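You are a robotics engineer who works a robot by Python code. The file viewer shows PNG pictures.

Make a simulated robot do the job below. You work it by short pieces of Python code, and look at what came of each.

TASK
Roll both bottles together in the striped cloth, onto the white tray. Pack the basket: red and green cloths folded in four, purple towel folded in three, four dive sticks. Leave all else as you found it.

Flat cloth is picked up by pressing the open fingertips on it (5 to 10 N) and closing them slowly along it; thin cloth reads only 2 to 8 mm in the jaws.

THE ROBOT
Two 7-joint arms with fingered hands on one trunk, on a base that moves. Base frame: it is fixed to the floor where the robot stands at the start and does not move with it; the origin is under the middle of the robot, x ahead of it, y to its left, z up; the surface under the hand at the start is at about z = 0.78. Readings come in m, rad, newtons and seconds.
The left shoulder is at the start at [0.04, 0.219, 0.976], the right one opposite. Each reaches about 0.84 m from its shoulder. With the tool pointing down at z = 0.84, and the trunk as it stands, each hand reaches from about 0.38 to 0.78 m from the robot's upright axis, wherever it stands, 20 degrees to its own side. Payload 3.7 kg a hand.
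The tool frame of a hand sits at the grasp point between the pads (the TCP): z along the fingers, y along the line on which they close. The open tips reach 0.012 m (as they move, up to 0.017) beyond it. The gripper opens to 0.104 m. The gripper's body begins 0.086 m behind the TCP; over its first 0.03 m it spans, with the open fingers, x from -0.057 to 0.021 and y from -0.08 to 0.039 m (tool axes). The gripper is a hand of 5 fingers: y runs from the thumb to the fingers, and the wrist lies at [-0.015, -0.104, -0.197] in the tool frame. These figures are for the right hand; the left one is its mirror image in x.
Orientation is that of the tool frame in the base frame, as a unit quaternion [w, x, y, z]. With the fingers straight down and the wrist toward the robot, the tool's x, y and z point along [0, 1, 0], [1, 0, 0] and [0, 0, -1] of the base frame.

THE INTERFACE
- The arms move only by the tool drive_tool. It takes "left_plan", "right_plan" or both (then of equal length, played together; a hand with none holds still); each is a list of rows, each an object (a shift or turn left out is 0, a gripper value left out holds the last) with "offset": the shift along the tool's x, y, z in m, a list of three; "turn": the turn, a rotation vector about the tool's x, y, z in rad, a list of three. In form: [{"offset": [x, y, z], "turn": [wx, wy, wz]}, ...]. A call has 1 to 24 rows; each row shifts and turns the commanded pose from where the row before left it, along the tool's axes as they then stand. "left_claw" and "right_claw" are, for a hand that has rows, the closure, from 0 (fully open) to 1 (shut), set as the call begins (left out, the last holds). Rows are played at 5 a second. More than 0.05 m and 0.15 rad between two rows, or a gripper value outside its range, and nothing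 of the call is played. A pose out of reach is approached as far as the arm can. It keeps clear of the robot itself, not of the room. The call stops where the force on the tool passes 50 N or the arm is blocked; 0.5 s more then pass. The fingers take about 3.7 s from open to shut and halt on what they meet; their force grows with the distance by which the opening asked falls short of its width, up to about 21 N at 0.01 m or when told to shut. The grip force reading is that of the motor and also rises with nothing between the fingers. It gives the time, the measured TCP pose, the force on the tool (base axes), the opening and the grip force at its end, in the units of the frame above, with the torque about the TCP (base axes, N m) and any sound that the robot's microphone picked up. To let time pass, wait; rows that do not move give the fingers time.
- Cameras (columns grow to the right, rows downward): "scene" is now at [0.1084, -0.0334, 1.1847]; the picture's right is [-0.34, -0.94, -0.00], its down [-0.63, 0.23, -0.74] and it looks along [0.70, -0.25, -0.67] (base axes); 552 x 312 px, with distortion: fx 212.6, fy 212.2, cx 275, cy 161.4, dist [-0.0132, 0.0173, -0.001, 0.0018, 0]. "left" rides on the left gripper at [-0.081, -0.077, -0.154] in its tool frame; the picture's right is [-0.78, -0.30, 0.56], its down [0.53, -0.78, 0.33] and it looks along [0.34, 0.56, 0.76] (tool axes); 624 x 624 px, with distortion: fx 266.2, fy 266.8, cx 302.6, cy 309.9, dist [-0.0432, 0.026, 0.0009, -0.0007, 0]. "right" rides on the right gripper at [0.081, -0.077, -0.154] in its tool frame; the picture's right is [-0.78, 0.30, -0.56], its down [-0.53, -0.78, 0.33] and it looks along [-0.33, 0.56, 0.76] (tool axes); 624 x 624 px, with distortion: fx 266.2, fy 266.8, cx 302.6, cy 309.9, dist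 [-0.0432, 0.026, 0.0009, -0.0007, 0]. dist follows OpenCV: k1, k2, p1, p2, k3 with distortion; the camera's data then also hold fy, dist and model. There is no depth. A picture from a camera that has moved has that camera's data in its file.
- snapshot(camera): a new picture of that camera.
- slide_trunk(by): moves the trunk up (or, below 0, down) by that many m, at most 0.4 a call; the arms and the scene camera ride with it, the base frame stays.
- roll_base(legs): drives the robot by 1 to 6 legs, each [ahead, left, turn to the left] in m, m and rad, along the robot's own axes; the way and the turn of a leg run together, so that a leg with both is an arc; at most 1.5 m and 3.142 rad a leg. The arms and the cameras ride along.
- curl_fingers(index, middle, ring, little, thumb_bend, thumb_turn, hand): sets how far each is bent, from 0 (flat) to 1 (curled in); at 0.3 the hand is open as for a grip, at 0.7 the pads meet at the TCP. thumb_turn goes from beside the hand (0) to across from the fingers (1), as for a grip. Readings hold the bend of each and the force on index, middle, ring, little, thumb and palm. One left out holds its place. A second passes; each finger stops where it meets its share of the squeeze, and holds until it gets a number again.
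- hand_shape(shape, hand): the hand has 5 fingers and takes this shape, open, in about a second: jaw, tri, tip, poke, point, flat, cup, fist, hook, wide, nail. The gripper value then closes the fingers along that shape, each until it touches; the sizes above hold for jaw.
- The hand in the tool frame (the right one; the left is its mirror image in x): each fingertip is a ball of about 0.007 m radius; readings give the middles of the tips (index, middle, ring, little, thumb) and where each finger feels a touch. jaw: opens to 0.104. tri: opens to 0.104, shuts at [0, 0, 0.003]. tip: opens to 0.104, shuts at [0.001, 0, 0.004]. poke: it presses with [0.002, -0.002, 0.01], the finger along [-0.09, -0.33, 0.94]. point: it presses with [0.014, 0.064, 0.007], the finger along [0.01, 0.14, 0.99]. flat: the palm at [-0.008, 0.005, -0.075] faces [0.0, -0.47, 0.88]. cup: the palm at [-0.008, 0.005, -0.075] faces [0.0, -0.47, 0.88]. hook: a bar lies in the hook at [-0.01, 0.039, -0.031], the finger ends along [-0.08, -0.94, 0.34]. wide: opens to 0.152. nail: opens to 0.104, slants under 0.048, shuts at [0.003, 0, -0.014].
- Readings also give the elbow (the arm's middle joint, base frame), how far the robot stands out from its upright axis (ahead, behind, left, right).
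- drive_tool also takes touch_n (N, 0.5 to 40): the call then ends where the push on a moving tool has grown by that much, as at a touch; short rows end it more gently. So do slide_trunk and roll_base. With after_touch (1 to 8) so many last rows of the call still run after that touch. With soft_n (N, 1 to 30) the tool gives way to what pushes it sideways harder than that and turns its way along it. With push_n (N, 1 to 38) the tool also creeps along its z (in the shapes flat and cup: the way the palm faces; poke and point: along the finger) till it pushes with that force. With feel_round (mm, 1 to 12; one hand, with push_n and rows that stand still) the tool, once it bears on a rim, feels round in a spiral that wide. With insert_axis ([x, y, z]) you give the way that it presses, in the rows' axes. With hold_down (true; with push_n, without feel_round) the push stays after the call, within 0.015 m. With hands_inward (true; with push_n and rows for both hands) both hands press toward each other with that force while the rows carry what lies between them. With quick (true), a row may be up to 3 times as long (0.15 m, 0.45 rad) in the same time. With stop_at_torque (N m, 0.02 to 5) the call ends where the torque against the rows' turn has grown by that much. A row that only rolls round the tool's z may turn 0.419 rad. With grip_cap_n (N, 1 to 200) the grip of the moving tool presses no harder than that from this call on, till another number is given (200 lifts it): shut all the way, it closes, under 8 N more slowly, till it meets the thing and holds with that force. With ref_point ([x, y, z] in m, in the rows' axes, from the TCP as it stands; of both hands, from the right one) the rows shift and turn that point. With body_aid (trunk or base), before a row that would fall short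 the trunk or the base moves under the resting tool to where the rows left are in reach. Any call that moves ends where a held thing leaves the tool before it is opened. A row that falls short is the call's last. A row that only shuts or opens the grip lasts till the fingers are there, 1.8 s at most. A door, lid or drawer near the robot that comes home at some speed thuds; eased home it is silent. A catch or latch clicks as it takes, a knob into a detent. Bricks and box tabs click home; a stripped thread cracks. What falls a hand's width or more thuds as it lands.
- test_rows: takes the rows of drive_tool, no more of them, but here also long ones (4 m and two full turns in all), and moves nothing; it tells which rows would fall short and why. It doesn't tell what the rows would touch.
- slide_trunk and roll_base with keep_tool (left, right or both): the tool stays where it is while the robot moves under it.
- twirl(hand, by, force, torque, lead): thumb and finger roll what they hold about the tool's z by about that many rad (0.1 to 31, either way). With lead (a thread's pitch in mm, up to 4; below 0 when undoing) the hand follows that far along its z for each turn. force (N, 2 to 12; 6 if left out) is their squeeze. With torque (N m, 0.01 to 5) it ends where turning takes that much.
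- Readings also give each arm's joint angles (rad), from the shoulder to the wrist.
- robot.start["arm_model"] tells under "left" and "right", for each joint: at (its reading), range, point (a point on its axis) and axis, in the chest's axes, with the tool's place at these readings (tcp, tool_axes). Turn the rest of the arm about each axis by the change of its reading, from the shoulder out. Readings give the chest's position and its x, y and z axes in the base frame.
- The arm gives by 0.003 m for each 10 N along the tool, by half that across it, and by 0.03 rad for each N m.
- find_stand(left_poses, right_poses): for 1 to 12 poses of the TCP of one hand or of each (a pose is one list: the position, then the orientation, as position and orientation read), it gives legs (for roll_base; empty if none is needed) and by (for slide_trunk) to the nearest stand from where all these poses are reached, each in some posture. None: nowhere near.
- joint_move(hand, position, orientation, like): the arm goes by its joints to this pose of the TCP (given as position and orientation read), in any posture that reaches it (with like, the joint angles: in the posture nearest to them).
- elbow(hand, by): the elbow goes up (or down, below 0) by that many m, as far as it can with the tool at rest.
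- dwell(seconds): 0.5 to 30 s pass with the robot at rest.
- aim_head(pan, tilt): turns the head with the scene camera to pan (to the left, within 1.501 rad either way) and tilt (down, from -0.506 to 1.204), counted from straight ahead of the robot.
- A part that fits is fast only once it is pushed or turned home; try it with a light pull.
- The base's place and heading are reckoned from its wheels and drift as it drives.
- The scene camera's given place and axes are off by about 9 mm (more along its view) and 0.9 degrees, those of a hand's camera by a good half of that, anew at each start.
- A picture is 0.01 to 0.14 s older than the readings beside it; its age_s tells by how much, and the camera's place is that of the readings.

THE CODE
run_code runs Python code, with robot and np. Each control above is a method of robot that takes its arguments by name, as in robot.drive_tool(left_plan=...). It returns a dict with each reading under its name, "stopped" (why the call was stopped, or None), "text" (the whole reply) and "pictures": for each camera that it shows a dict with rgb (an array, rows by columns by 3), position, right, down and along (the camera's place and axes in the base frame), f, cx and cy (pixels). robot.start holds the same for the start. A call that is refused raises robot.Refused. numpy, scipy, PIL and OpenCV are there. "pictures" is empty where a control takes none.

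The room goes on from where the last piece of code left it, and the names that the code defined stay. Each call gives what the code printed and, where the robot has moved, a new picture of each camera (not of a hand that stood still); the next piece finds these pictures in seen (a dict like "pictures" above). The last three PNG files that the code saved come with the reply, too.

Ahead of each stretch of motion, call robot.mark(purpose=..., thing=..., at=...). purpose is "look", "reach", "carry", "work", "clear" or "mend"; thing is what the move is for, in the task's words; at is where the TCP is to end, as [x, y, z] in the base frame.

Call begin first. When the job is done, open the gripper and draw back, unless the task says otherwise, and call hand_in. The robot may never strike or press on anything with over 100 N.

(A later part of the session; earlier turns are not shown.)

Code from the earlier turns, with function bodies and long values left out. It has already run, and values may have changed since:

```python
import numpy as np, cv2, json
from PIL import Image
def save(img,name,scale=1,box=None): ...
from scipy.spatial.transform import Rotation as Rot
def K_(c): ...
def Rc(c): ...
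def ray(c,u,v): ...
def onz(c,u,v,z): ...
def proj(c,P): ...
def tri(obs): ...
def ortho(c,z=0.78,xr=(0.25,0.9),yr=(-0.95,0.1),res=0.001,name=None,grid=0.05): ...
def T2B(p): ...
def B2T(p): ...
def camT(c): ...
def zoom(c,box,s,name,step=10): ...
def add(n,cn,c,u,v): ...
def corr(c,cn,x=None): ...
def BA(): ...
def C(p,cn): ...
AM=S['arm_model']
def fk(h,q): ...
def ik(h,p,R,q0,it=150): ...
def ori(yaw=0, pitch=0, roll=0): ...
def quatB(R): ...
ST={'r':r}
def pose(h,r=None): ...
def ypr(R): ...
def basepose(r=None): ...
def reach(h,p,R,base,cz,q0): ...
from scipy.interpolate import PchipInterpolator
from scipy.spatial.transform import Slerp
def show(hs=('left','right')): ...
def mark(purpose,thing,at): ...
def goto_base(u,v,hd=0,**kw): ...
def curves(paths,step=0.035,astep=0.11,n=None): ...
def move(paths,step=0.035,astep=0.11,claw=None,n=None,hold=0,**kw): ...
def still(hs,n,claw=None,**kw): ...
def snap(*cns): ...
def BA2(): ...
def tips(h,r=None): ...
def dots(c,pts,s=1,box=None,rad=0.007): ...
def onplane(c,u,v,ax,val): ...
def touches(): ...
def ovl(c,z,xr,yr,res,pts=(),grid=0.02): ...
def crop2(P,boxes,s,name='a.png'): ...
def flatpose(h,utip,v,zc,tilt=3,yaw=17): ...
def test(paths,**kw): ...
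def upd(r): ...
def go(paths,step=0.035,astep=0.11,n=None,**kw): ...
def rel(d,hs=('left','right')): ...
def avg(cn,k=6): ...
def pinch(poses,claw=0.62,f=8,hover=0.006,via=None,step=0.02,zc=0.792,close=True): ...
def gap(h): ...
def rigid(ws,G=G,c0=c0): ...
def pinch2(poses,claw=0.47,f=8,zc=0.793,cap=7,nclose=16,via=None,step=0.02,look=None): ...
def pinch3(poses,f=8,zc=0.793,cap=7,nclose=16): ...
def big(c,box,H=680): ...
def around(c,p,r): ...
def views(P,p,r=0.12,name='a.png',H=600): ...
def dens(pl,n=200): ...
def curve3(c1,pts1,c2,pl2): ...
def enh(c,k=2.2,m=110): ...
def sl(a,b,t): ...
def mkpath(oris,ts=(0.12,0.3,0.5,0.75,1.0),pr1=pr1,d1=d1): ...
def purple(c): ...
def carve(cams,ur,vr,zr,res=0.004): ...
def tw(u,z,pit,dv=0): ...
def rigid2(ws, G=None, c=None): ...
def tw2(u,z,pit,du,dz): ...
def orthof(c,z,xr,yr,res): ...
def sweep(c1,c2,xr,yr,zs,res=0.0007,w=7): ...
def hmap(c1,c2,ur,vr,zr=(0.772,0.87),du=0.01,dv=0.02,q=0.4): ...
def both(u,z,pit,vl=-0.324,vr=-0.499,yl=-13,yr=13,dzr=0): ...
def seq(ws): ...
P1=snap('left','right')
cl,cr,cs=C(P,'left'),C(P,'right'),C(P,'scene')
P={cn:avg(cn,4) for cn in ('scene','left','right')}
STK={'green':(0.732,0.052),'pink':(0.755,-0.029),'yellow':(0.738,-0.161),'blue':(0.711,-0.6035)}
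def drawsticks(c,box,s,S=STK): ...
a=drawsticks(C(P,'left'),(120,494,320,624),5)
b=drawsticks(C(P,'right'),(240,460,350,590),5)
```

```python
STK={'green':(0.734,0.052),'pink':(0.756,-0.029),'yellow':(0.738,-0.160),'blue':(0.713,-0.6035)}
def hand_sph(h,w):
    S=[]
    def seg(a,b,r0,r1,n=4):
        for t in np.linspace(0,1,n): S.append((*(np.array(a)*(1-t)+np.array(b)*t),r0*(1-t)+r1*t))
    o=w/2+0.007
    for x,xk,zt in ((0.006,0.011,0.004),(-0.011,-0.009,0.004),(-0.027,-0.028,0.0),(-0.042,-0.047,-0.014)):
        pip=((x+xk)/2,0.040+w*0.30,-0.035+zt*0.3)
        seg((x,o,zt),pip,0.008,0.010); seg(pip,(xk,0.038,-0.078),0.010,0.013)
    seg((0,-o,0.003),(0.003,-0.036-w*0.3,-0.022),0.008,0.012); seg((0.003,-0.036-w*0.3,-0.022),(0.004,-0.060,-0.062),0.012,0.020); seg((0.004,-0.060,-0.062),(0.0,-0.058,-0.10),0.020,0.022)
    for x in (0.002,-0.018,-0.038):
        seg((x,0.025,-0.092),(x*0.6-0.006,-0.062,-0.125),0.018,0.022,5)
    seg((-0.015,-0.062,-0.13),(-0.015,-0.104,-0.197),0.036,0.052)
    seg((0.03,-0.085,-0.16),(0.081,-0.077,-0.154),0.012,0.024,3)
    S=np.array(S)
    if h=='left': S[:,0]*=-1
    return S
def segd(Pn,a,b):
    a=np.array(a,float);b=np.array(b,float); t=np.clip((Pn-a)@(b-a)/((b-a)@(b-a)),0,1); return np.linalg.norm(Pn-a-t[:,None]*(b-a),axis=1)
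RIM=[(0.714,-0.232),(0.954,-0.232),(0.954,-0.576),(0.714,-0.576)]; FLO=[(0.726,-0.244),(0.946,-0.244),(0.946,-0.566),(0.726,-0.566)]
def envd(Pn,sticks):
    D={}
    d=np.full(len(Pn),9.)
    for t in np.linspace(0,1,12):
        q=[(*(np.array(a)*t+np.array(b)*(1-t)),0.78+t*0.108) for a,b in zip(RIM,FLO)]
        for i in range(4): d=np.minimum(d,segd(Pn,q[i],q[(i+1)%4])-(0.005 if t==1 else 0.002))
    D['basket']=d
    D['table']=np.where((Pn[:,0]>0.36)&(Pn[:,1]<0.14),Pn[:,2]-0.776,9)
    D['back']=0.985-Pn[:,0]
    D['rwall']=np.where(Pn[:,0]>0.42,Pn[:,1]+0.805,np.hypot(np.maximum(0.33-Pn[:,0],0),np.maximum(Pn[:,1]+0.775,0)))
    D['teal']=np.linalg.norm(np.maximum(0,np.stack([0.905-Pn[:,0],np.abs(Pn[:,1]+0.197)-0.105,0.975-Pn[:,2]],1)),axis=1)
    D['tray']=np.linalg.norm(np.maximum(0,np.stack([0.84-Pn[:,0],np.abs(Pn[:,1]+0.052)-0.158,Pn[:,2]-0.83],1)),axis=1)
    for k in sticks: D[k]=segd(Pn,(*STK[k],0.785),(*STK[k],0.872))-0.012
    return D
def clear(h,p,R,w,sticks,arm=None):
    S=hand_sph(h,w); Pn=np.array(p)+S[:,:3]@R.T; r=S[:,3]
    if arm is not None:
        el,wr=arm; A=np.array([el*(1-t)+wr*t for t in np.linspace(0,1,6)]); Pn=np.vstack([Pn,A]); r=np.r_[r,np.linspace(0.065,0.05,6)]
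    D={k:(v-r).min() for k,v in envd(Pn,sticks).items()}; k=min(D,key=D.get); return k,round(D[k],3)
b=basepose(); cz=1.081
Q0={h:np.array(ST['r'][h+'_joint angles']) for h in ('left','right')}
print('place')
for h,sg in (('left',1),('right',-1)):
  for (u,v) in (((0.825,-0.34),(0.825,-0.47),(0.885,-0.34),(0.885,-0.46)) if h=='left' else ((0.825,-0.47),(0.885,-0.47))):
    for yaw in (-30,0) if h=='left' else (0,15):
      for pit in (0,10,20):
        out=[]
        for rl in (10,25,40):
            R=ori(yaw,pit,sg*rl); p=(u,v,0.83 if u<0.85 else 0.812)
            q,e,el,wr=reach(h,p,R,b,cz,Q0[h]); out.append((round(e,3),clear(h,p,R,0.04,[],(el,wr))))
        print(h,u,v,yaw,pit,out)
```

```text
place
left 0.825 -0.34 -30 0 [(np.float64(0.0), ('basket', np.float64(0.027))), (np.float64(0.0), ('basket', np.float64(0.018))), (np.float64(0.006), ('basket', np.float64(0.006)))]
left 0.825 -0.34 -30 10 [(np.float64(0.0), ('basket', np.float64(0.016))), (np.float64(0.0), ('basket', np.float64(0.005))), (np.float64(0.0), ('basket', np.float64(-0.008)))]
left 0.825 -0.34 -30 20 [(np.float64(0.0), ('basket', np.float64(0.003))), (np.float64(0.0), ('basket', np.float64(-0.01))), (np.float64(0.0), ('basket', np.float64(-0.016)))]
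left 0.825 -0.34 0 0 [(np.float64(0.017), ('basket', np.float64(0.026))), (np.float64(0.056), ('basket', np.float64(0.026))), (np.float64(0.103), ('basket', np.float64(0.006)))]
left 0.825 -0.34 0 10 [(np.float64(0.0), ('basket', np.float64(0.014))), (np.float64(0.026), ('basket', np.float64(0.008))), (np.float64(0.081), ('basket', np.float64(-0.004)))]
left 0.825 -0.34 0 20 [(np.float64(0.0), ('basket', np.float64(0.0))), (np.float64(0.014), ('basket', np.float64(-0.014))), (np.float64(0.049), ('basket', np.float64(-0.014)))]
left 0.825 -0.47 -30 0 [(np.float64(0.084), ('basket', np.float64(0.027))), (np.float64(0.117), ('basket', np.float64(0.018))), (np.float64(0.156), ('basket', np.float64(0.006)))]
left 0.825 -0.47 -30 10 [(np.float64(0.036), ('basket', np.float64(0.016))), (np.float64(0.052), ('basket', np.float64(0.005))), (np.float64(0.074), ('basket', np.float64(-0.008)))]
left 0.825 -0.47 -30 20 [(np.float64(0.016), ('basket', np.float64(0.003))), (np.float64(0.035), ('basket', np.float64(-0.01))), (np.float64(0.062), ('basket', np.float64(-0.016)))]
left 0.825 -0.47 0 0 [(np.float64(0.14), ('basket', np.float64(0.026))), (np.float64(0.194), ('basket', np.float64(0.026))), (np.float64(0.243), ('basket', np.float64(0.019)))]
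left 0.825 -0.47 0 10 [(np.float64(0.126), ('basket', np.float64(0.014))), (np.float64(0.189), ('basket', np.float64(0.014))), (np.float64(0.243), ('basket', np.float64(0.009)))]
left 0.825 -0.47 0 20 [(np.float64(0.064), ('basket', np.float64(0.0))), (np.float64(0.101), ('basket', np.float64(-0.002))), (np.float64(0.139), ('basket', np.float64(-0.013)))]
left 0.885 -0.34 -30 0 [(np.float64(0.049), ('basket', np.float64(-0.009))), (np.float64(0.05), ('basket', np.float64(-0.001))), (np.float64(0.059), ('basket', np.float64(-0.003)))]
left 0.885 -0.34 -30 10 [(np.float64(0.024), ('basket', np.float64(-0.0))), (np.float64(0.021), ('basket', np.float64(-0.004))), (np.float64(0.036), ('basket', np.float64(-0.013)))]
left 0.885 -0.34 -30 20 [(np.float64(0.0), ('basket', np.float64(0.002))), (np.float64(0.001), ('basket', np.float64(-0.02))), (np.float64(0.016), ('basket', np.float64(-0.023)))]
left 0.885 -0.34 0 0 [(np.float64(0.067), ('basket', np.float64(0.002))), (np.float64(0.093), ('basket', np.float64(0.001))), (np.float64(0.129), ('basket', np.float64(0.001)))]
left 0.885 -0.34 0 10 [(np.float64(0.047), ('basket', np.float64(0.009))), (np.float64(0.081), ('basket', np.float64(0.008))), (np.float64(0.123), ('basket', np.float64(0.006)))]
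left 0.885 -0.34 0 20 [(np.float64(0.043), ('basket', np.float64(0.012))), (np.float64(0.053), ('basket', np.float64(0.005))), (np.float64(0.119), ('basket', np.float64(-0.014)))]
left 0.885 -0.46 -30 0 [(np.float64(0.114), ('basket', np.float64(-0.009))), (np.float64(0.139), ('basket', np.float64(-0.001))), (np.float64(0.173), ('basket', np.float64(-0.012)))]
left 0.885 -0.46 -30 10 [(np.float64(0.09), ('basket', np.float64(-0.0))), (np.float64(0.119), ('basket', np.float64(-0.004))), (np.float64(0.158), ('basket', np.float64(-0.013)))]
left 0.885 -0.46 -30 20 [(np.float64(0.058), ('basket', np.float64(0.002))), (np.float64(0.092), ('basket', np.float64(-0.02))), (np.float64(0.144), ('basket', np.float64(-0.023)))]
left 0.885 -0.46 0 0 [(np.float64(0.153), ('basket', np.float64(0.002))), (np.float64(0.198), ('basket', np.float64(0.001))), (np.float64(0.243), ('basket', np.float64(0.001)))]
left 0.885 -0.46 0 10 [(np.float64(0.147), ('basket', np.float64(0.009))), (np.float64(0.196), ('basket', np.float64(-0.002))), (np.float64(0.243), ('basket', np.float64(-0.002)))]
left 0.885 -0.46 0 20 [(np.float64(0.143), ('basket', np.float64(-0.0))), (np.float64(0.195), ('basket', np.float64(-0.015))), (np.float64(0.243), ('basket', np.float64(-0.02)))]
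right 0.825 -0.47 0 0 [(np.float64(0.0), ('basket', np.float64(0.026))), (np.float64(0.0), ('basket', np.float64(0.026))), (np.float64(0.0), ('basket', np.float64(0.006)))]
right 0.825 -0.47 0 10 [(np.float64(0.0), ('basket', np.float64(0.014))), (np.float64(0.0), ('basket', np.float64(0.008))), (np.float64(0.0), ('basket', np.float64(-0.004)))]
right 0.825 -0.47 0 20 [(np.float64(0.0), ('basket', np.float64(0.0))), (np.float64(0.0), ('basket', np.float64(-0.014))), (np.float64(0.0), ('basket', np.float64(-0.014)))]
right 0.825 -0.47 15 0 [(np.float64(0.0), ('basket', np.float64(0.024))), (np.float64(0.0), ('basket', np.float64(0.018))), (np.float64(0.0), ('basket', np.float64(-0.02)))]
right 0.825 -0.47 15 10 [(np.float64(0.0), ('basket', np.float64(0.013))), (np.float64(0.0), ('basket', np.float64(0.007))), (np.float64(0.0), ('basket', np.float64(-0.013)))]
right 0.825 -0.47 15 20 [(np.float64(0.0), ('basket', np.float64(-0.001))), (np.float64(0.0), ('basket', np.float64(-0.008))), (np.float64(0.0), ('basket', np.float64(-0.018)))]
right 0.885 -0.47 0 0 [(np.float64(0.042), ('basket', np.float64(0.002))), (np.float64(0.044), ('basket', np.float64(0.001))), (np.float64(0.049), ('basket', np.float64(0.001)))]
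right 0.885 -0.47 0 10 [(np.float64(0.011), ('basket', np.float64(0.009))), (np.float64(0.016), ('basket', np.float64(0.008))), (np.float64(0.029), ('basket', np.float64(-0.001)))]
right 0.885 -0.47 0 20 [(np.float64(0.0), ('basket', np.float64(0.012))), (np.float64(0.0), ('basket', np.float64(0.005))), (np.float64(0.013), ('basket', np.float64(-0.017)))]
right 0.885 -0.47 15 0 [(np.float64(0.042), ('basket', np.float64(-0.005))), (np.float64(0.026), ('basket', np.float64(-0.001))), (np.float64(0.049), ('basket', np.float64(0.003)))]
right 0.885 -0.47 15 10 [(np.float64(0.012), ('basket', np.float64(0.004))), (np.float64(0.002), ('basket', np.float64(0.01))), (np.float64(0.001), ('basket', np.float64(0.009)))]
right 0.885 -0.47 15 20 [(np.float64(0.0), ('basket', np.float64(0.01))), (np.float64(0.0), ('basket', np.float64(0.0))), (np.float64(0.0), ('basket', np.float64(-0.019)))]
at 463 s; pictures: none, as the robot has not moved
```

```python
np.set_printoptions(precision=3,suppress=True,linewidth=200)
def fmt(e,c): return '%.3f/%s %.3f'%(e,c[0][:4],c[1])
for h,sg in (('left',1),('right',-1)):
  for (u,v) in (((0.80,-0.33),(0.80,-0.385),(0.80,-0.44)) if h=='left' else ((0.80,-0.49),)):
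    for yaw in (-45,-60,-75,-90) if h=='left' else (-60,-45,-30,45,60,75,90):
      for pit in (-15,0):
        out=[]
        for rl in (5,20,35):
            R=ori(yaw,pit,sg*rl); p=(u,v,0.83)
            q,e,el,wr=reach(h,p,R,b,cz,Q0[h]); out.append(fmt(e,clear(h,p,R,0.04,[],(el,wr))))
        print(h,u,v,yaw,pit,out,q.round(1))
```

```text
left 0.8 -0.33 -45 -15 ['0.062/bask 0.027', '0.006/bask 0.015', '0.000/bask 0.002'] [ 1.5 -0.3 -1.6  0.4  1.  -1.1 -0.1]
left 0.8 -0.33 -45 0 ['0.000/bask 0.012', '0.000/bask 0.001', '0.000/bask -0.013'] [ 1.5 -0.  -1.7  0.9  0.8 -1.   0.4]
left 0.8 -0.33 -60 -15 ['0.025/bask 0.034', '0.000/bask 0.020', '0.000/bask 0.004'] [ 1.5 -0.1 -1.6  0.7  1.  -1.  -0.2]
left 0.8 -0.33 -60 0 ['0.000/bask 0.023', '0.000/bask 0.008', '0.000/bask -0.009'] [ 1.5  0.1 -1.7  1.1  0.8 -0.8  0.2]
left 0.8 -0.33 -75 -15 ['0.034/tabl 0.035', '0.000/bask 0.027', '0.000/bask 0.009'] [ 1.5  0.  -1.6  0.8  1.1 -0.9 -0.5]
left 0.8 -0.33 -75 0 ['0.003/bask 0.018', '0.000/bask 0.019', '0.000/bask -0.001'] [ 1.4  0.2 -1.6  1.1  1.  -0.7 -0.2]
left 0.8 -0.33 -90 -15 ['0.040/bask 0.033', '0.000/bask 0.031', '0.000/bask 0.009'] [ 1.4  0.1 -1.5  0.9  1.3 -0.9 -0.8]
left 0.8 -0.33 -90 0 ['0.025/bask 0.013', '0.000/bask 0.013', '0.000/bask 0.010'] [ 1.4  0.2 -1.5  1.   1.4 -0.6 -0.8]
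left 0.8 -0.385 -45 -15 ['0.046/bask 0.027', '0.036/bask 0.015', '0.026/bask 0.002'] [ 1.5 -0.4 -1.6  0.3  0.9 -1.1 -0. ]
left 0.8 -0.385 -45 0 ['0.000/bask 0.012', '0.000/bask 0.001', '0.000/bask -0.013'] [ 1.5 -0.2 -1.7  0.6  0.8 -0.9  0.3]
left 0.8 -0.385 -60 -15 ['0.047/bask 0.034', '0.038/bask 0.020', '0.007/bask 0.004'] [ 1.5 -0.4 -1.6  0.3  1.1 -0.9 -0.4]
left 0.8 -0.385 -60 0 ['0.007/bask 0.023', '0.000/bask 0.008', '0.000/bask -0.009'] [ 1.5 -0.1 -1.7  0.8  0.9 -0.8  0.1]
left 0.8 -0.385 -75 -15 ['0.054/tabl 0.035', '0.023/bask 0.027', '0.000/bask 0.009'] [ 1.5 -0.2 -1.5  0.5  1.2 -0.9 -0.6]
left 0.8 -0.385 -75 0 ['0.060/bask 0.036', '0.000/bask 0.019', '0.000/bask -0.001'] [ 1.4  0.  -1.6  0.9  1.  -0.7 -0.3]
left 0.8 -0.385 -90 -15 ['0.063/tabl 0.035', '0.033/bask 0.031', '0.000/bask 0.009'] [ 1.4 -0.1 -1.5  0.6  1.3 -0.9 -0.9]
left 0.8 -0.385 -90 0 ['0.043/tabl 0.041', '0.003/bask 0.032', '0.000/bask 0.010'] [ 1.4  0.1 -1.5  0.8  1.4 -0.6 -0.8]
left 0.8 -0.44 -45 -15 ['0.077/bask 0.027', '0.087/bask 0.015', '0.094/bask 0.002'] [ 1.4 -0.4 -1.8  0.1  1.2 -1.  -0.1]
left 0.8 -0.44 -45 0 ['0.024/bask 0.012', '0.020/bask 0.001', '0.024/bask -0.013'] [ 1.4 -0.4 -1.6  0.4  0.7 -0.9  0.3]
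left 0.8 -0.44 -60 -15 ['0.077/bask 0.034', '0.064/bask 0.020', '0.040/bask 0.004'] [ 1.4 -0.4 -1.6  0.4  1.  -0.9 -0.2]
left 0.8 -0.44 -60 0 ['0.035/bask 0.023', '0.013/bask 0.008', '0.003/bask -0.009'] [ 1.4 -0.4 -1.6  0.4  0.9 -0.7 -0.1]
left 0.8 -0.44 -75 -15 ['0.080/tabl 0.035', '0.075/bask 0.027', '0.024/bask 0.009'] [ 1.5 -0.4 -1.6  0.3  1.2 -0.8 -0.6]
left 0.8 -0.44 -75 0 ['0.049/bask 0.036', '0.024/bask 0.019', '0.000/bask -0.001'] [ 1.4 -0.2 -1.6  0.5  1.1 -0.6 -0.4]
left 0.8 -0.44 -90 -15 ['0.085/tabl 0.035', '0.055/bask 0.031', '0.015/bask 0.009'] [ 1.5 -0.4 -1.6  0.2  1.5 -0.8 -1.1]
left 0.8 -0.44 -90 0 ['0.067/tabl 0.041', '0.028/bask 0.032', '0.000/bask 0.010'] [ 1.4 -0.2 -1.4  0.5  1.4 -0.6 -1. ]
right 0.8 -0.49 -60 -15 ['0.032/bask -0.002', '0.065/bask 0.003', '0.098/bask 0.009'] [ 1.6 -0.1 -1.9  0.4  1.3 -1.7  1. ]
right 0.8 -0.49 -60 0 ['0.008/bask 0.007', '0.047/bask 0.012', '0.087/bask 0.019'] [ 1.5 -0.3 -2.   0.1  1.1 -1.6  1. ]
right 0.8 -0.49 -45 -15 ['0.021/bask -0.001', '0.050/bask 0.007', '0.077/bask 0.017'] [ 1.5 -0.1 -1.9  0.4  1.2 -1.5  0.8]
right 0.8 -0.49 -45 0 ['0.000/bask 0.007', '0.034/bask 0.015', '0.057/bask 0.024'] [ 1.5 -0.3 -2.   0.1  1.1 -1.4  0.8]
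right 0.8 -0.49 -30 -15 ['0.022/bask 0.005', '0.034/bask 0.016', '0.053/bask 0.028'] [ 1.5 -0.1 -2.   0.4  1.2 -1.4  0.6]
right 0.8 -0.49 -30 0 ['0.000/bask 0.011', '0.000/bask 0.021', '0.027/bask 0.029'] [ 1.5 -0.1 -2.   0.3  1.1 -1.3  0.8]
right 0.8 -0.49 45 -15 ['0.023/bask 0.027', '0.000/bask 0.015', '0.000/bask 0.002'] [ 1.5  0.3 -1.7  1.   1.2 -0.9 -0.4]
right 0.8 -0.49 45 0 ['0.000/bask 0.012', '0.000/bask 0.001', '0.000/bask -0.013'] [ 1.5  0.5 -1.7  1.2  1.1 -0.6 -0.2]
right 0.8 -0.49 60 -15 ['0.032/bask 0.032', '0.000/bask 0.020', '0.000/bask 0.004'] [ 1.5  0.4 -1.6  1.   1.3 -0.8 -0.8]
right 0.8 -0.49 60 0 ['0.017/bask 0.014', '0.000/bask 0.008', '0.000/bask -0.009'] [ 1.4  0.5 -1.5  1.1  1.4 -0.6 -0.9]
right 0.8 -0.49 75 -15 ['0.042/bask 0.026', '0.000/bask 0.027', '0.000/bask 0.009'] [ 1.4  0.4 -1.5  0.9  1.5 -0.9 -1.3]
right 0.8 -0.49 75 0 ['0.043/bask 0.006', '0.000/bask 0.010', '0.000/bask -0.001'] [ 1.3  0.5 -1.3  0.9  1.7 -0.8 -1.5]
right 0.8 -0.49 90 -15 ['0.052/bask 0.022', '0.011/bask 0.020', '0.000/bask 0.009'] [ 1.4  0.4 -1.3  0.8  1.7 -1.  -1.8]
right 0.8 -0.49 90 0 ['0.065/bask 0.001', '0.022/bask 0.001', '0.000/bask 0.001'] [ 1.3  0.4 -1.1  0.6  1.9 -1.1 -2. ]
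at 463 s; pictures: none, as the robot has not moved
```

```python
for h,sg,k,others in (('left',1,'green',['pink','yellow']),('left',1,'pink',['yellow']),('left',1,'yellow',[]),('right',-1,'blue',[])):
    for yaw in (0,15,30,45,60):
        out=[]
        for rl in (55,70,85):
            R=ori(sg*yaw,0,-sg*rl); p=(*STK[k],0.848)
            q,e,el,wr=reach(h,p,R,b,cz,Q0[h]); out.append(fmt(e,clear(h,p,R,0.05,others,(el,wr))))
            if rl==70: q7,el7=q,el
        print(k,yaw,out,q7.round(1),el7.round(2))
```

```text
green 0 ['0.000/tabl 0.038', '0.000/tabl 0.029', '0.000/tabl 0.019'] [ 0.6  1.1 -0.7  1.2  2.6 -0.8 -0.2] [0.34 0.25 0.96]
green 15 ['0.000/tabl 0.038', '0.000/tabl 0.029', '0.000/tabl 0.020'] [ 0.3  1.2 -0.5  1.5  2.4 -0.4  0.1] [0.3  0.27 0.95]
green 30 ['0.000/tabl 0.038', '0.000/tabl 0.029', '0.000/tabl 0.020'] [ 0.2  1.2 -0.5  1.7  0.2 -0.1  2.4] [0.29 0.28 0.97]
green 45 ['0.000/tabl 0.038', '0.000/tabl 0.029', '0.000/tabl 0.019'] [ 0.4  1.3 -0.8  1.9 -0.3 -0.6  3. ] [0.3  0.28 0.98]
green 60 ['0.000/tabl 0.038', '0.000/tabl 0.029', '0.000/tabl 0.019'] [ 0.5  1.2 -0.9  2.  -0.3 -1.   3. ] [0.32 0.26 0.97]
pink 0 ['0.000/tray 0.019', '0.000/tray 0.019', '0.000/tabl 0.019'] [ 0.7  1.  -0.7  1.3  2.3 -0.6  0. ] [0.37 0.22 0.94]
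pink 15 ['0.000/tray 0.035', '0.000/tabl 0.029', '0.000/tabl 0.019'] [ 1.2  1.2 -1.7  1.6  1.1  0.2  1.6] [0.38 0.25 1.03]
pink 30 ['0.000/tabl 0.038', '0.000/tabl 0.029', '0.000/tabl 0.019'] [ 0.5  1.1 -0.7  1.8  0.1 -0.3  2.4] [0.33 0.25 0.94]
pink 45 ['0.000/tabl 0.038', '0.000/tabl 0.029', '0.000/tabl 0.019'] [ 0.6  1.1 -1.   1.9 -0.2 -0.8  2.8] [0.35 0.24 0.95]
pink 60 ['0.000/tabl 0.038', '0.000/tabl 0.029', '0.000/tabl 0.015'] [ 0.8  1.  -1.2  1.9 -0.3 -1.2  2.9] [0.38 0.22 0.95]
yellow 0 ['0.000/tray 0.037', '0.000/tabl 0.029', '0.000/tabl 0.019'] [ 0.8  0.9 -0.9  1.5  1.9 -0.3  0.5] [0.39 0.2  0.93]
yellow 15 ['0.000/tabl 0.038', '0.000/tabl 0.029', '0.000/tabl 0.019'] [ 0.6  0.9 -0.9  1.7  0.4 -0.3  2. ] [0.38 0.2  0.91]
yellow 30 ['0.000/tabl 0.038', '0.000/tabl 0.029', '0.000/tabl -0.006'] [ 0.6  0.8 -1.   1.9 -0.1 -0.7  2.5] [0.38 0.19 0.9 ]
yellow 45 ['0.000/tabl 0.038', '0.000/tabl 0.029', '0.000/tabl 0.009'] [ 0.8  0.7 -1.2  1.9 -0.3 -1.1  2.8] [0.4  0.17 0.91]
yellow 60 ['0.000/bask 0.028', '0.000/tabl 0.029', '0.000/tabl -0.001'] [ 0.9  0.6 -1.3  1.9 -0.3 -1.5  2.9] [0.43 0.13 0.91]
blue 0 ['0.000/rwal -0.020', '0.008/rwal -0.041', '0.028/rwal -0.048'] [ 1.2  0.5 -0.9  0.1  2.4 -1.4 -0.4] [ 0.38 -0.62  0.99]
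blue 15 ['0.000/rwal -0.002', '0.000/rwal -0.007', '0.000/rwal -0.014'] [ 0.9  0.8 -0.8  0.9  2.4 -0.8 -0.1] [ 0.28 -0.68  0.95]
blue 30 ['0.000/rwal -0.001', '0.000/rwal 0.005', '0.000/rwal 0.015'] [ 0.8  0.9 -0.9  1.3  2.3 -0.4  0.2] [ 0.24 -0.71  0.95]
blue 45 ['0.000/rwal 0.011', '0.000/bask 0.017', '0.000/bask 0.017'] [ 0.6  0.9 -0.6  1.5  0.8 -0.3  1.6] [ 0.21 -0.7   0.92]
blue 60 ['0.000/bask 0.010', '0.000/bask 0.009', '0.000/tabl 0.001'] [ 0.5  0.9 -0.7  1.7 -0.  -0.6  2.4] [ 0.21 -0.69  0.9 ]
at 463 s; pictures: none, as the robot has not moved
```

```python
mark('look','dive sticks',pose('left')[0])
r=upd(robot.aim_head(pan=0.2,tilt=0.8))
S1=avg('scene',4); save(S1['rgb'],'a.png',scale=2.5)
c=camT(corr(S1,'scene'))
print(c['position'])
for p in [(0.63,0.23,0.86),(0.34,0.25,0.9),(0.734,0.052,0.88)]: print(p,proj(c,[p])[0]*2.5)
```

```text
[ 0.24  -0.227  1.283]
(0.63, 0.23, 0.86) [293.325 399.376]
(0.34, 0.25, 0.9) [-30.365 672.232]
(0.734, 0.052, 0.88) [475.081 330.898]
at 464 s; pictures: scene, a.png
```

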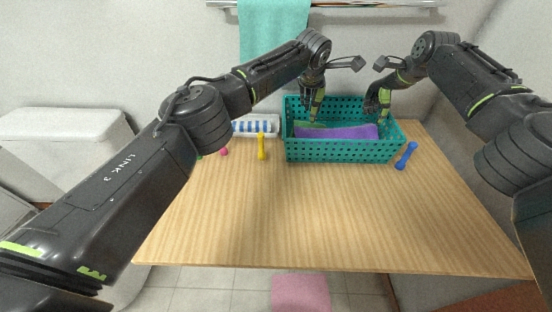

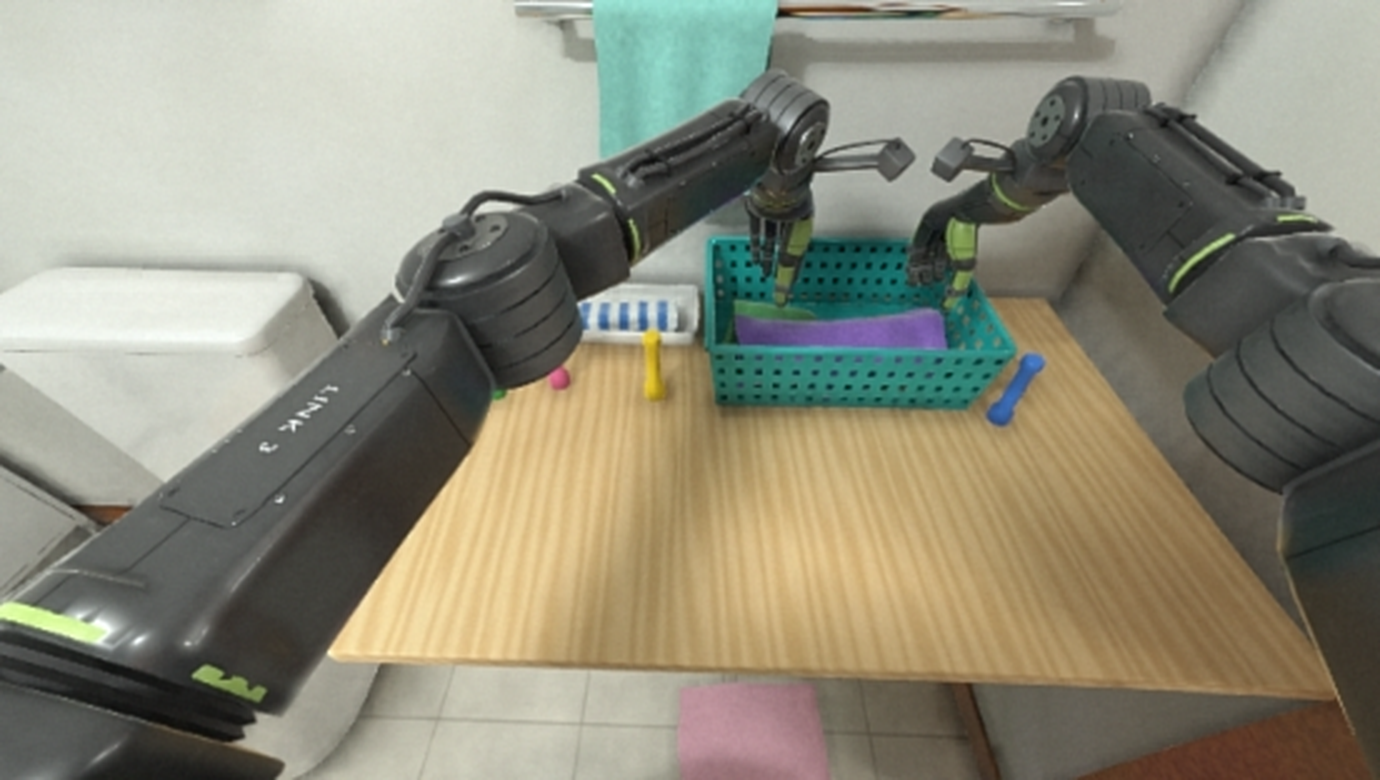

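```python
o,d=ray(c,300/2.5,272/2.5); pb=o+d*(0.965-o[0])/d[0]; print('tank back right',pb,'front right',onz(c,250/2.5,338/2.5,pb[2]))
def chk(h,path,w,sticks,held=None,q0=None,start=None,verbose=False,**kw):
    # sample path, own IK + clearance; held = (axis in tool frame, dist to bottom)
    W=[start or pose(h)]+path
    steps=0.035; t=np.r_[0,np.cumsum([max(0.3,np.linalg.norm(np.array(W[i+1][0])-np.array(W[i][0]))/0.035,Rot.from_matrix(W[i][1].T@W[i+1][1]).magnitude()/0.11) for i in range(len(W)-1)])]
    tt=np.linspace(0,t[-1],int(t[-1]*1.5)+2); Pp=PchipInterpolator(t,np.array([x[0] for x in W],float))(tt); Rs=Slerp(t,Rot.from_matrix([x[1] for x in W]))(tt).as_matrix()
    q=np.array(ST['r'][h+'_joint angles']) if q0 is None else q0; worst={}; em=0; dq=0
    for p,R in zip(Pp,Rs):
        q1,e,el,wr=reach(h,p,R,basepose(),ST['r']['chest position'][2],q); dq=max(dq,np.abs(q1-q).max()); q=q1; em=max(em,e)
        k,dv=clear(h,p,R,w,sticks,(el,wr)); worst[k]=min(worst.get(k,9),dv)
        if held is not None:
            ax=R@held[0]; Pn=np.array([p+ax*s for s in np.linspace(-held[1]+0.013,0.108-held[1]-0.012,5)])
            for k2,v2 in envd(Pn,sticks).items():
                if k2!='table' and v2.min()<0.06: worst['S'+k2]=min(worst.get('S'+k2,9),round(v2.min()-0.014,3))
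        if verbose: print(p,ypr(R).round(0),round(e,3),k,dv,q.round(2),el.round(2))
    print(h,'rows %.0f'%t[-1],'err %.3f'%em,'dq %.2f'%dq,{k:float(v) for k,v in worst.items()},q.round(1)); return q
ZG=0.838
for v in (-0.315,-0.367,-0.42):
    for yaw in (-80,-90):
        for pit in (-10,-3,4):
            print(v,yaw,pit,[fmt(*(lambda R:(reach('left',(0.797,v,0.822),R,b,cz,Q0['left'])[1],clear('left',(0.797,v,0.822),R,0.036,[])))(ori(yaw,pit,rl))) for rl in (20,25,30)])
for yaw in (70,80,90):
    for pit in (-12,-5):
        print('R',yaw,pit,[fmt(*(lambda R:(reach('right',(0.797,-0.48,0.822),R,b,cz,Q0['right'])[1],clear('right',(0.797,-0.48,0.822),R,0.036,[])))(ori(yaw,pit,-rl))) for rl in (20,25,30)])
```

```text
tank back right [0.965 0.44  0.805] front right [0.796 0.418 0.805]
-0.315 -80 -10 ['0.000/bask 0.014', '0.000/bask 0.014', '0.000/bask 0.010']
-0.315 -80 -3 ['0.000/bask 0.007', '0.000/bask 0.008', '0.000/bask 0.005']
-0.315 -80 4 ['0.000/bask -0.001', '0.000/bask 0.001', '0.000/bask 0.001']
-0.315 -90 -10 ['0.000/bask 0.009', '0.000/bask 0.008', '0.000/bask 0.008']
-0.315 -90 -3 ['0.000/bask 0.002', '0.000/bask 0.002', '0.000/bask 0.001']
-0.315 -90 4 ['0.000/bask -0.007', '0.000/bask -0.006', '0.000/bask -0.007']
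-0.367 -80 -10 ['0.002/bask 0.023', '0.000/bask 0.017', '0.000/bask 0.010']
-0.367 -80 -3 ['0.000/bask 0.020', '0.000/bask 0.013', '0.000/bask 0.005']
-0.367 -80 4 ['0.000/bask 0.016', '0.000/bask 0.009', '0.000/bask 0.001']
-0.367 -90 -10 ['0.006/tabl 0.028', '0.000/bask 0.021', '0.000/bask 0.013']
-0.367 -90 -3 ['0.000/bask 0.028', '0.000/bask 0.021', '0.000/bask 0.014']
-0.367 -90 4 ['0.000/bask 0.027', '0.000/bask 0.019', '0.000/bask 0.010']
-0.42 -80 -10 ['0.033/bask 0.023', '0.033/bask 0.017', '0.006/bask 0.010']
-0.42 -80 -3 ['0.013/bask 0.020', '0.002/bask 0.013', '0.000/bask 0.005']
-0.42 -80 4 ['0.001/bask 0.016', '0.000/bask 0.009', '0.000/bask 0.001']
-0.42 -90 -10 ['0.032/tabl 0.028', '0.018/bask 0.021', '0.006/bask 0.013']
-0.42 -90 -3 ['0.020/bask 0.028', '0.007/bask 0.021', '0.000/bask 0.014']
-0.42 -90 4 ['0.010/bask 0.027', '0.000/bask 0.019', '0.000/bask 0.010']
R 70 -12 ['0.000/bask 0.018', '0.000/bask 0.012', '0.000/bask 0.006']
R 70 -5 ['0.000/bask 0.014', '0.000/bask 0.008', '0.000/bask 0.001']
R 80 -12 ['0.000/bask 0.024', '0.000/bask 0.018', '0.000/bask 0.011']
R 80 -5 ['0.000/bask 0.021', '0.000/bask 0.014', '0.000/bask 0.007']
R 90 -12 ['0.009/bask 0.024', '0.000/bask 0.020', '0.000/bask 0.013']
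R 90 -5 ['0.014/bask 0.016', '0.001/bask 0.016', '0.000/bask 0.014']
at 464 s; pictures: none, as the robot has not moved
```

```python
RG={'green':ori(3,0,-64),'pink':ori(0,0,-64),'yellow':ori(-5,0,-64),'blue':ori(-47,0,64)}
def gp(k,back=0,up=0): R=RG[k]; return np.array([*STK[k],ZG+up])-R[:,2]*(0.002+back)
pl=[(np.array([0.775,-0.29,0.975]),ori(-12,-4,-10)),(np.array([0.735,-0.03,0.985]),ori(-2,0,-48)),(gp('green',0.04,0.02),RG['green'])]
pr=[(np.array([0.775,-0.515,0.97]),ori(5,-4,10)),(np.array([0.70,-0.60,0.955]),ori(-30,0,42)),(gp('blue',0.04,0.012),RG['blue'])]
ALL=['green','pink','yellow','blue']
ql=chk('left',pl,0.05,ALL); qr=chk('right',pr,0.05,ALL)
chk('left',[(gp('green'),RG['green'])],0.05,['pink'],q0=ql,start=pl[-1]); chk('right',[(gp('blue'),RG['blue'])],0.046,[],q0=qr,start=pr[-1])
print(len(curves({'left':pl,'right':pr})['left'][0]),test({'left':pl,'right':pr}))
cv=curves({'left':pl,'right':pr}); print(robot.test_rows(left_plan=cv['left'][0],right_plan=cv['right'][0])['text'][:900])
```

```text
left rows 14 err 0.000 dq 0.22 {'teal': 0.032, 'basket': 0.073, 'pink': 0.075, 'green': 0.022} [ 0.7  1.2 -0.7  1.3  2.5 -0.7 -0.1]
right rows 14 err 0.000 dq 0.23 {'basket': 0.042, 'rwall': -0.004} [ 0.8  1.2 -1.1  1.6  0.5 -0.3  2.2]
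left rows 1 err 0.000 dq 0.04 {'table': 0.023} [ 0.6  1.2 -0.8  1.3  2.5 -0.6 -0.1]
right rows 1 err 0.000 dq 0.07 {'rwall': 0.005, 'basket': 0.018} [ 0.8  1.  -1.   1.6  0.4 -0.3  2.2]
16 True
every row is in reach
left fingertips at the last pose, as now bent (base frame): [[0.766, -0.058, 0.879], [0.767, -0.05, 0.863], [0.77, -0.04, 0.85], [0.773, -0.023, 0.842], [0.702, -0.046, 0.874]]
right fingertips at the last pose, as now bent (base frame): [[0.581, -0.768, 0.872], [0.575, -0.772, 0.857], [0.566, -0.778, 0.844], [0.552, -0.789, 0.836], [0.544, -0.716, 0.867]]
at 464 s; pictures: scene
```

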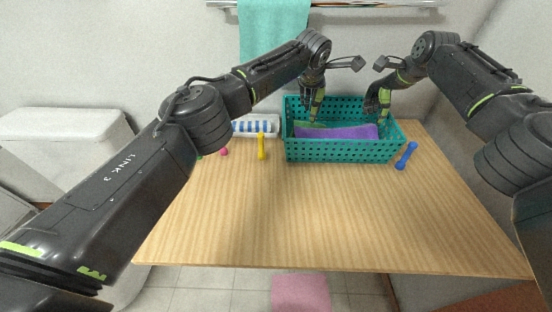

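```python
c0=C(P,'scene')
for uv in [(873,623),(862,587),(885,610),(800,515)]: print(uv,onz(c0,uv[0]/2.5,uv[1]/2.5,0))
_=chk('right',pr+[(gp('blue'),RG['blue'])],0.05,[],verbose=True)
print(fk('right',Q0['right'])[2])
save(P['scene']['rgb'],'a.png',scale=4,box=(300,0,552,290))
```

```text
(873, 623) [ 0.348 -0.806  0.   ]
(862, 587) [ 0.427 -0.835  0.   ]
(885, 610) [ 0.36  -0.849  0.   ]
(800, 515) [ 0.651 -0.807  0.   ]
[ 0.798 -0.499  0.915] [13. -8.  2.] 0.0 basket 0.042 [ 1.61  0.19 -1.44  0.39  1.58 -1.17 -0.2 ] [ 0.44 -0.53  1.1 ]
[ 0.791 -0.504  0.938] [11. -7.  4.] 0.0 basket 0.054 [ 1.64  0.29 -1.43  0.56  1.58 -1.18 -0.06] [ 0.43 -0.56  1.11]
[ 0.783 -0.509  0.959] [ 8. -5.  7.] 0.0 basket 0.066 [ 1.66  0.37 -1.42  0.67  1.58 -1.19  0.04] [ 0.42 -0.58  1.11]
[ 0.776 -0.514  0.97 ] [ 5. -4. 10.] 0.0 basket 0.071 [ 1.66  0.44 -1.41  0.77  1.59 -1.18  0.13] [ 0.4  -0.6   1.11]
[ 0.769 -0.52   0.97 ] [ 3. -3. 12.] 0.0 basket 0.068 [ 1.65  0.51 -1.41  0.88  1.58 -1.15  0.23] [ 0.39 -0.62  1.11]
[ 0.762 -0.527  0.97 ] [-0. -2. 15.] 0.0 basket 0.064 [ 1.64  0.58 -1.4   0.97  1.57 -1.12  0.32] [ 0.38 -0.64  1.1 ]
[ 0.754 -0.534  0.969] [-3. -1. 17.] 0.0 rwall 0.057 [ 1.62  0.64 -1.4   1.05  1.57 -1.09  0.4 ] [ 0.37 -0.65  1.1 ]
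[ 0.747 -0.542  0.968] [-6. -1. 20.] 0.0 rwall 0.043 [ 1.61  0.71 -1.39  1.13  1.56 -1.05  0.48] [ 0.35 -0.67  1.09]
[ 0.74  -0.549  0.967] [-9.  0. 23.] 0.0 rwall 0.03 [ 1.59  0.77 -1.39  1.2   1.55 -1.02  0.56] [ 0.34 -0.68  1.09]
[ 0.732 -0.557  0.966] [-12.   0.  25.] 0.0 rwall 0.019 [ 1.57  0.82 -1.38  1.26  1.54 -0.98  0.63] [ 0.33 -0.69  1.09]
[ 0.726 -0.565  0.965] [-15.   1.  28.] 0.0 rwall 0.011 [ 1.55  0.87 -1.38  1.32  1.53 -0.94  0.7 ] [ 0.31 -0.7   1.08]
[ 0.719 -0.573  0.963] [-18.   1.  31.] 0.0 rwall 0.007 [ 1.53  0.92 -1.37  1.37  1.51 -0.9   0.78] [ 0.3  -0.71  1.08]
[ 0.713 -0.581  0.962] [-21.   1.  34.] 0.0 rwall 0.007 [ 1.51  0.97 -1.37  1.41  1.5  -0.86  0.85] [ 0.29 -0.72  1.07]
[ 0.708 -0.588  0.96 ] [-24.   1.  36.] 0.0 rwall 0.001 [ 1.49  1.01 -1.37  1.46  1.48 -0.82  0.93] [ 0.27 -0.72  1.07]
[ 0.704 -0.594  0.957] [-27.   0.  39.] 0.0 rwall -0.003 [ 1.47  1.05 -1.37  1.5   1.45 -0.77  1.01] [ 0.26 -0.73  1.07]
[ 0.7   -0.6    0.955] [-30.   0.  42.] 0.0 rwall -0.004 [ 1.45  1.09 -1.37  1.53  1.42 -0.73  1.09] [ 0.25 -0.73  1.07]
[ 0.697 -0.605  0.95 ] [-32.   0.  45.] 0.0 rwall -0.003 [ 1.41  1.12 -1.37  1.57  1.38 -0.66  1.18] [ 0.24 -0.74  1.06]
[ 0.694 -0.611  0.941] [-35.   1.  48.] 0.0 rwall -0.0 [ 1.37  1.15 -1.38  1.6   1.32 -0.58  1.27] [ 0.23 -0.74  1.06]
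[ 0.691 -0.617  0.928] [-37.   1.  51.] 0.0 rwall -0.003 [ 1.32  1.18 -1.38  1.62  1.23 -0.49  1.39] [ 0.22 -0.74  1.05]
[ 0.689 -0.622  0.913] [-40.   1.  55.] 0.0 rwall -0.004 [ 1.25  1.2  -1.37  1.64  1.1  -0.4   1.55] [ 0.21 -0.74  1.04]
[ 0.687 -0.626  0.897] [-42.   1.  58.] 0.0 rwall -0.004 [ 1.15  1.21 -1.33  1.65  0.91 -0.33  1.75] [ 0.21 -0.74  1.03]
[ 0.686 -0.628  0.882] [-45.   0.  61.] 0.0 rwall -0.001 [ 1.    1.2  -1.21  1.65  0.68 -0.3   1.98] [ 0.2  -0.74  1.02]
[ 0.685 -0.629  0.867] [-47.  -0.  64.] 0.0 rwall 0.005 [ 0.83  1.16 -1.06  1.64  0.47 -0.29  2.16] [ 0.2  -0.74  0.99]
[ 0.695 -0.62   0.853] [-47.  -0.  64.] 0.0 rwall 0.01 [ 0.8   1.11 -1.04  1.61  0.42 -0.29  2.17] [ 0.21 -0.73  0.98]
[ 0.712 -0.605  0.839] [-47.  -0.  64.] 0.0 basket 0.019 [ 0.79  1.02 -1.03  1.55  0.37 -0.31  2.17] [ 0.22 -0.72  0.96]
right rows 15 err 0.000 dq 0.23 {'basket': 0.019, 'rwall': -0.004} [ 0.8  1.  -1.   1.6  0.4 -0.3  2.2]
[[ 0.039 -0.149  0.001]
 [ 0.039 -0.218  0.001]
 [ 0.132 -0.24   0.006]
 [ 0.352 -0.272  0.019]
 [ 0.447 -0.27   0.026]
 [ 0.64  -0.223  0.047]
 [ 0.664 -0.212 -0.001]]
at 464 s; pictures: a.png
```

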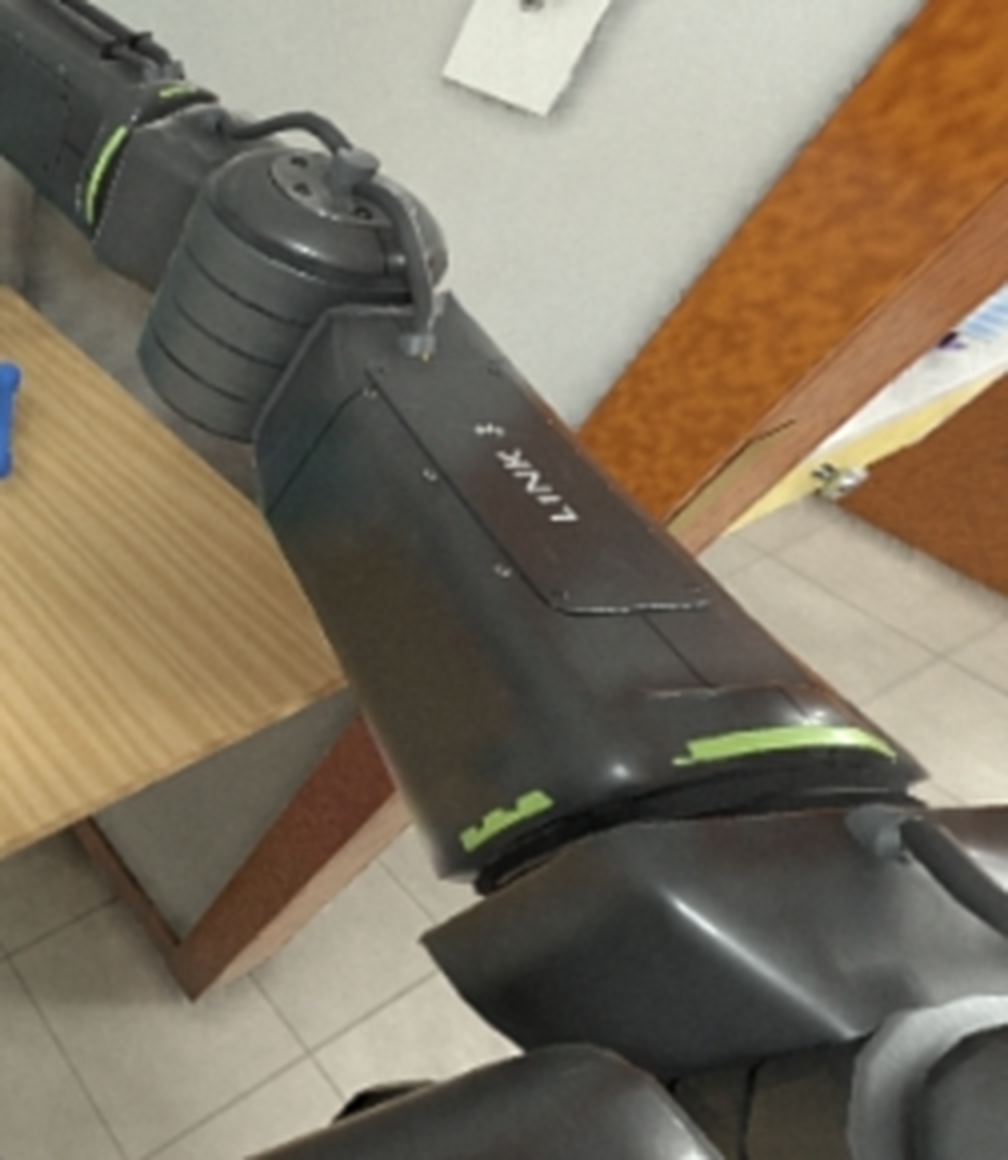

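```python
RG['blue']=ori(-49,0,64)
pr=[(np.array([0.775,-0.515,0.97]),ori(0,-4,8)),(np.array([0.705,-0.59,0.95]),ori(-38,0,38)),(gp('blue',0.03,0.02),RG['blue'])]
pl[-1]=(gp('green',0.03,0.025),RG['green'])
chk('right',pr,0.05,ALL); chk('left',pl,0.05,ALL)
mark('reach','dive sticks',gp('green'))
r=go({'left':pl,'right':pr}); print(r['stopped']); show()
P={cn:avg(cn,3) for cn in ('scene','left','right')}
def stickview(P,h,k,name=None,s=3):
    c=C(P,h); box=around(c,(*STK[k],0.83),0.085); return drawsticks(c,box,s,{k:STK[k]})
def hs_(ims,name):
    H=max(i.shape[0] for i in ims); Image.fromarray(np.hstack([np.pad(i,((0,H-i.shape[0]),(0,0),(0,0))) for i in ims])).save(name)
hs_([stickview(P,'left','green'),stickview(P,'right','blue')],'a.png')
```

```text
right rows 15 err 0.000 dq 0.20 {'basket': 0.042, 'rwall': 0.003} [ 0.9  1.2 -1.2  1.7  0.3 -0.3  2.4]
left rows 14 err 0.000 dq 0.21 {'teal': 0.032, 'basket': 0.072, 'pink': 0.075, 'green': 0.018} [ 0.7  1.2 -0.7  1.3  2.5 -0.7 -0.1]
None
left [0.732 0.08  0.875] [  3.1   0.1 -64.2] F [ 0.4 -0.2 -0.2] w 0.0495 g 0.0 ff [0.0, 0.1, 0.0, 0.0, 0.0, 0.0] q [0.632, 1.227, -0.731, 1.3, 2.512, -0.71, -0.082] el [0.33 0.27 0.99]
right [ 0.693 -0.622  0.873] [-49.    0.1  64. ] F [-0.3  0.6  0.5] w 0.0495 g 0.0 ff [0.1, 0.0, 0.0, 0.0, 0.0, 0.0] q [0.915, 1.164, -1.157, 1.674, 0.321, -0.349, 2.346] el [ 0.21 -0.74  1.  ]
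base [ 0.127 -0.219 -8.938] chest z 1.0813 t 468.9 out [0.66, 0.39, 0.6, 0.57]
at 469 s; pictures: scene, right, left, a.png
```

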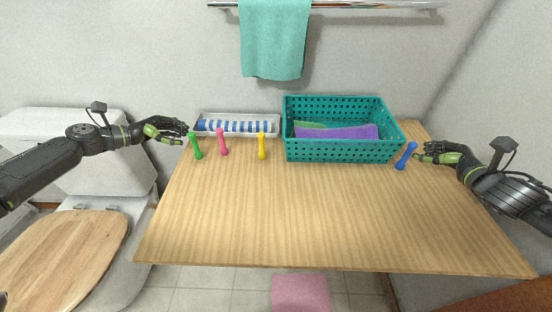

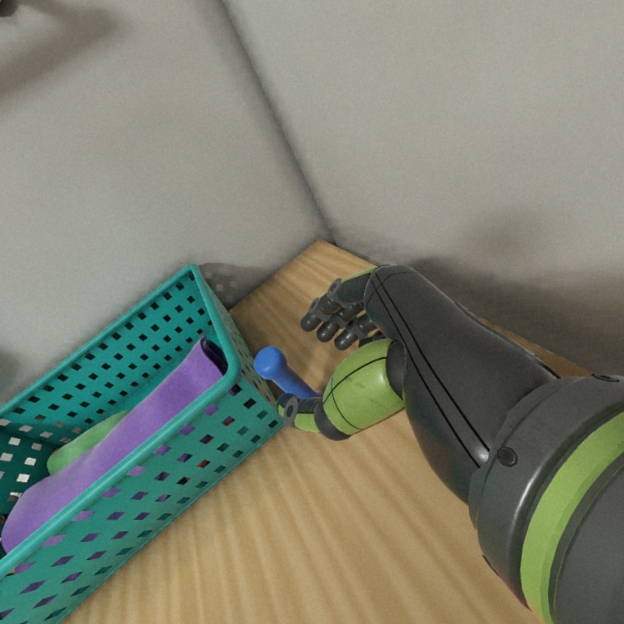

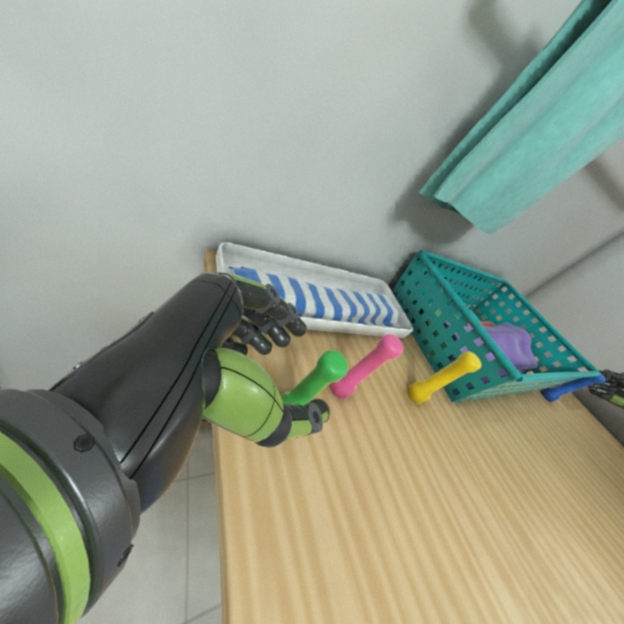

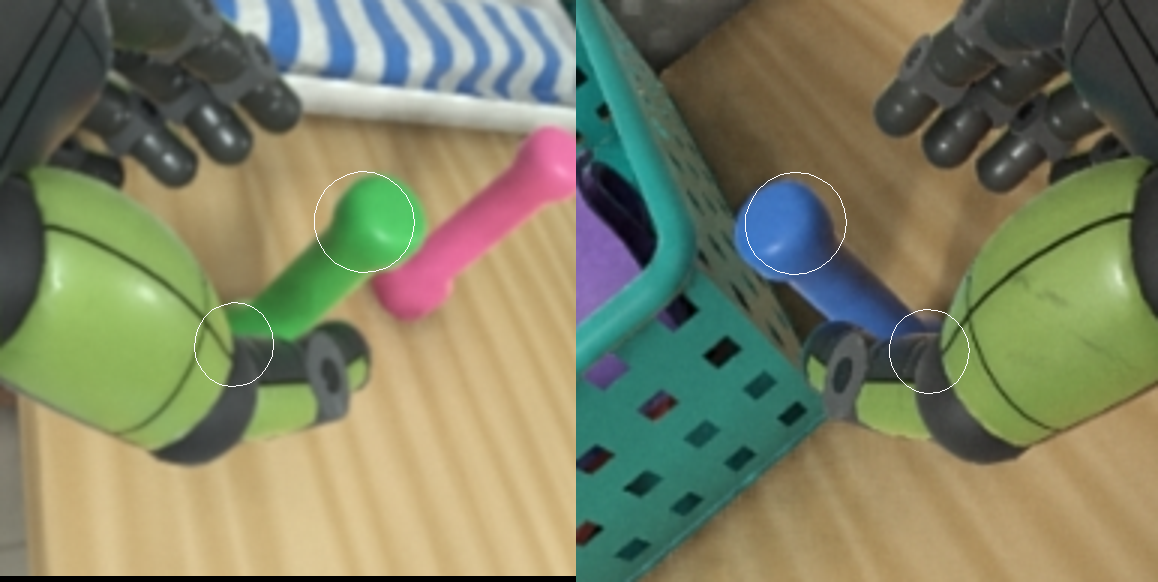

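```python
cl,cr,cs=C(P,'left'),C(P,'right'),C(P,'scene')
bl=around(cl,(*STK['green'],0.83),0.085); br=around(cr,(*STK['blue'],0.83),0.085)
print('green',onz(cl,bl[0]+380/3-0.5,bl[1]+224/3-0.5,0.872),'blue',onz(cr,br[0]+(783-576)/3-0.5,br[1]+230/3-0.5,0.872))
zoom(P['left'],(300,310,560,420),6,'a.png')
zoom(P['right'],(0,300,300,600),4,'b.png')
zoom(P['scene'],(175,90,430,180),6,'c.png')
```

```text
green [0.733 0.048 0.872] blue [ 0.713 -0.6    0.872]
at 469 s; pictures: a.png, b.png, c.png
```

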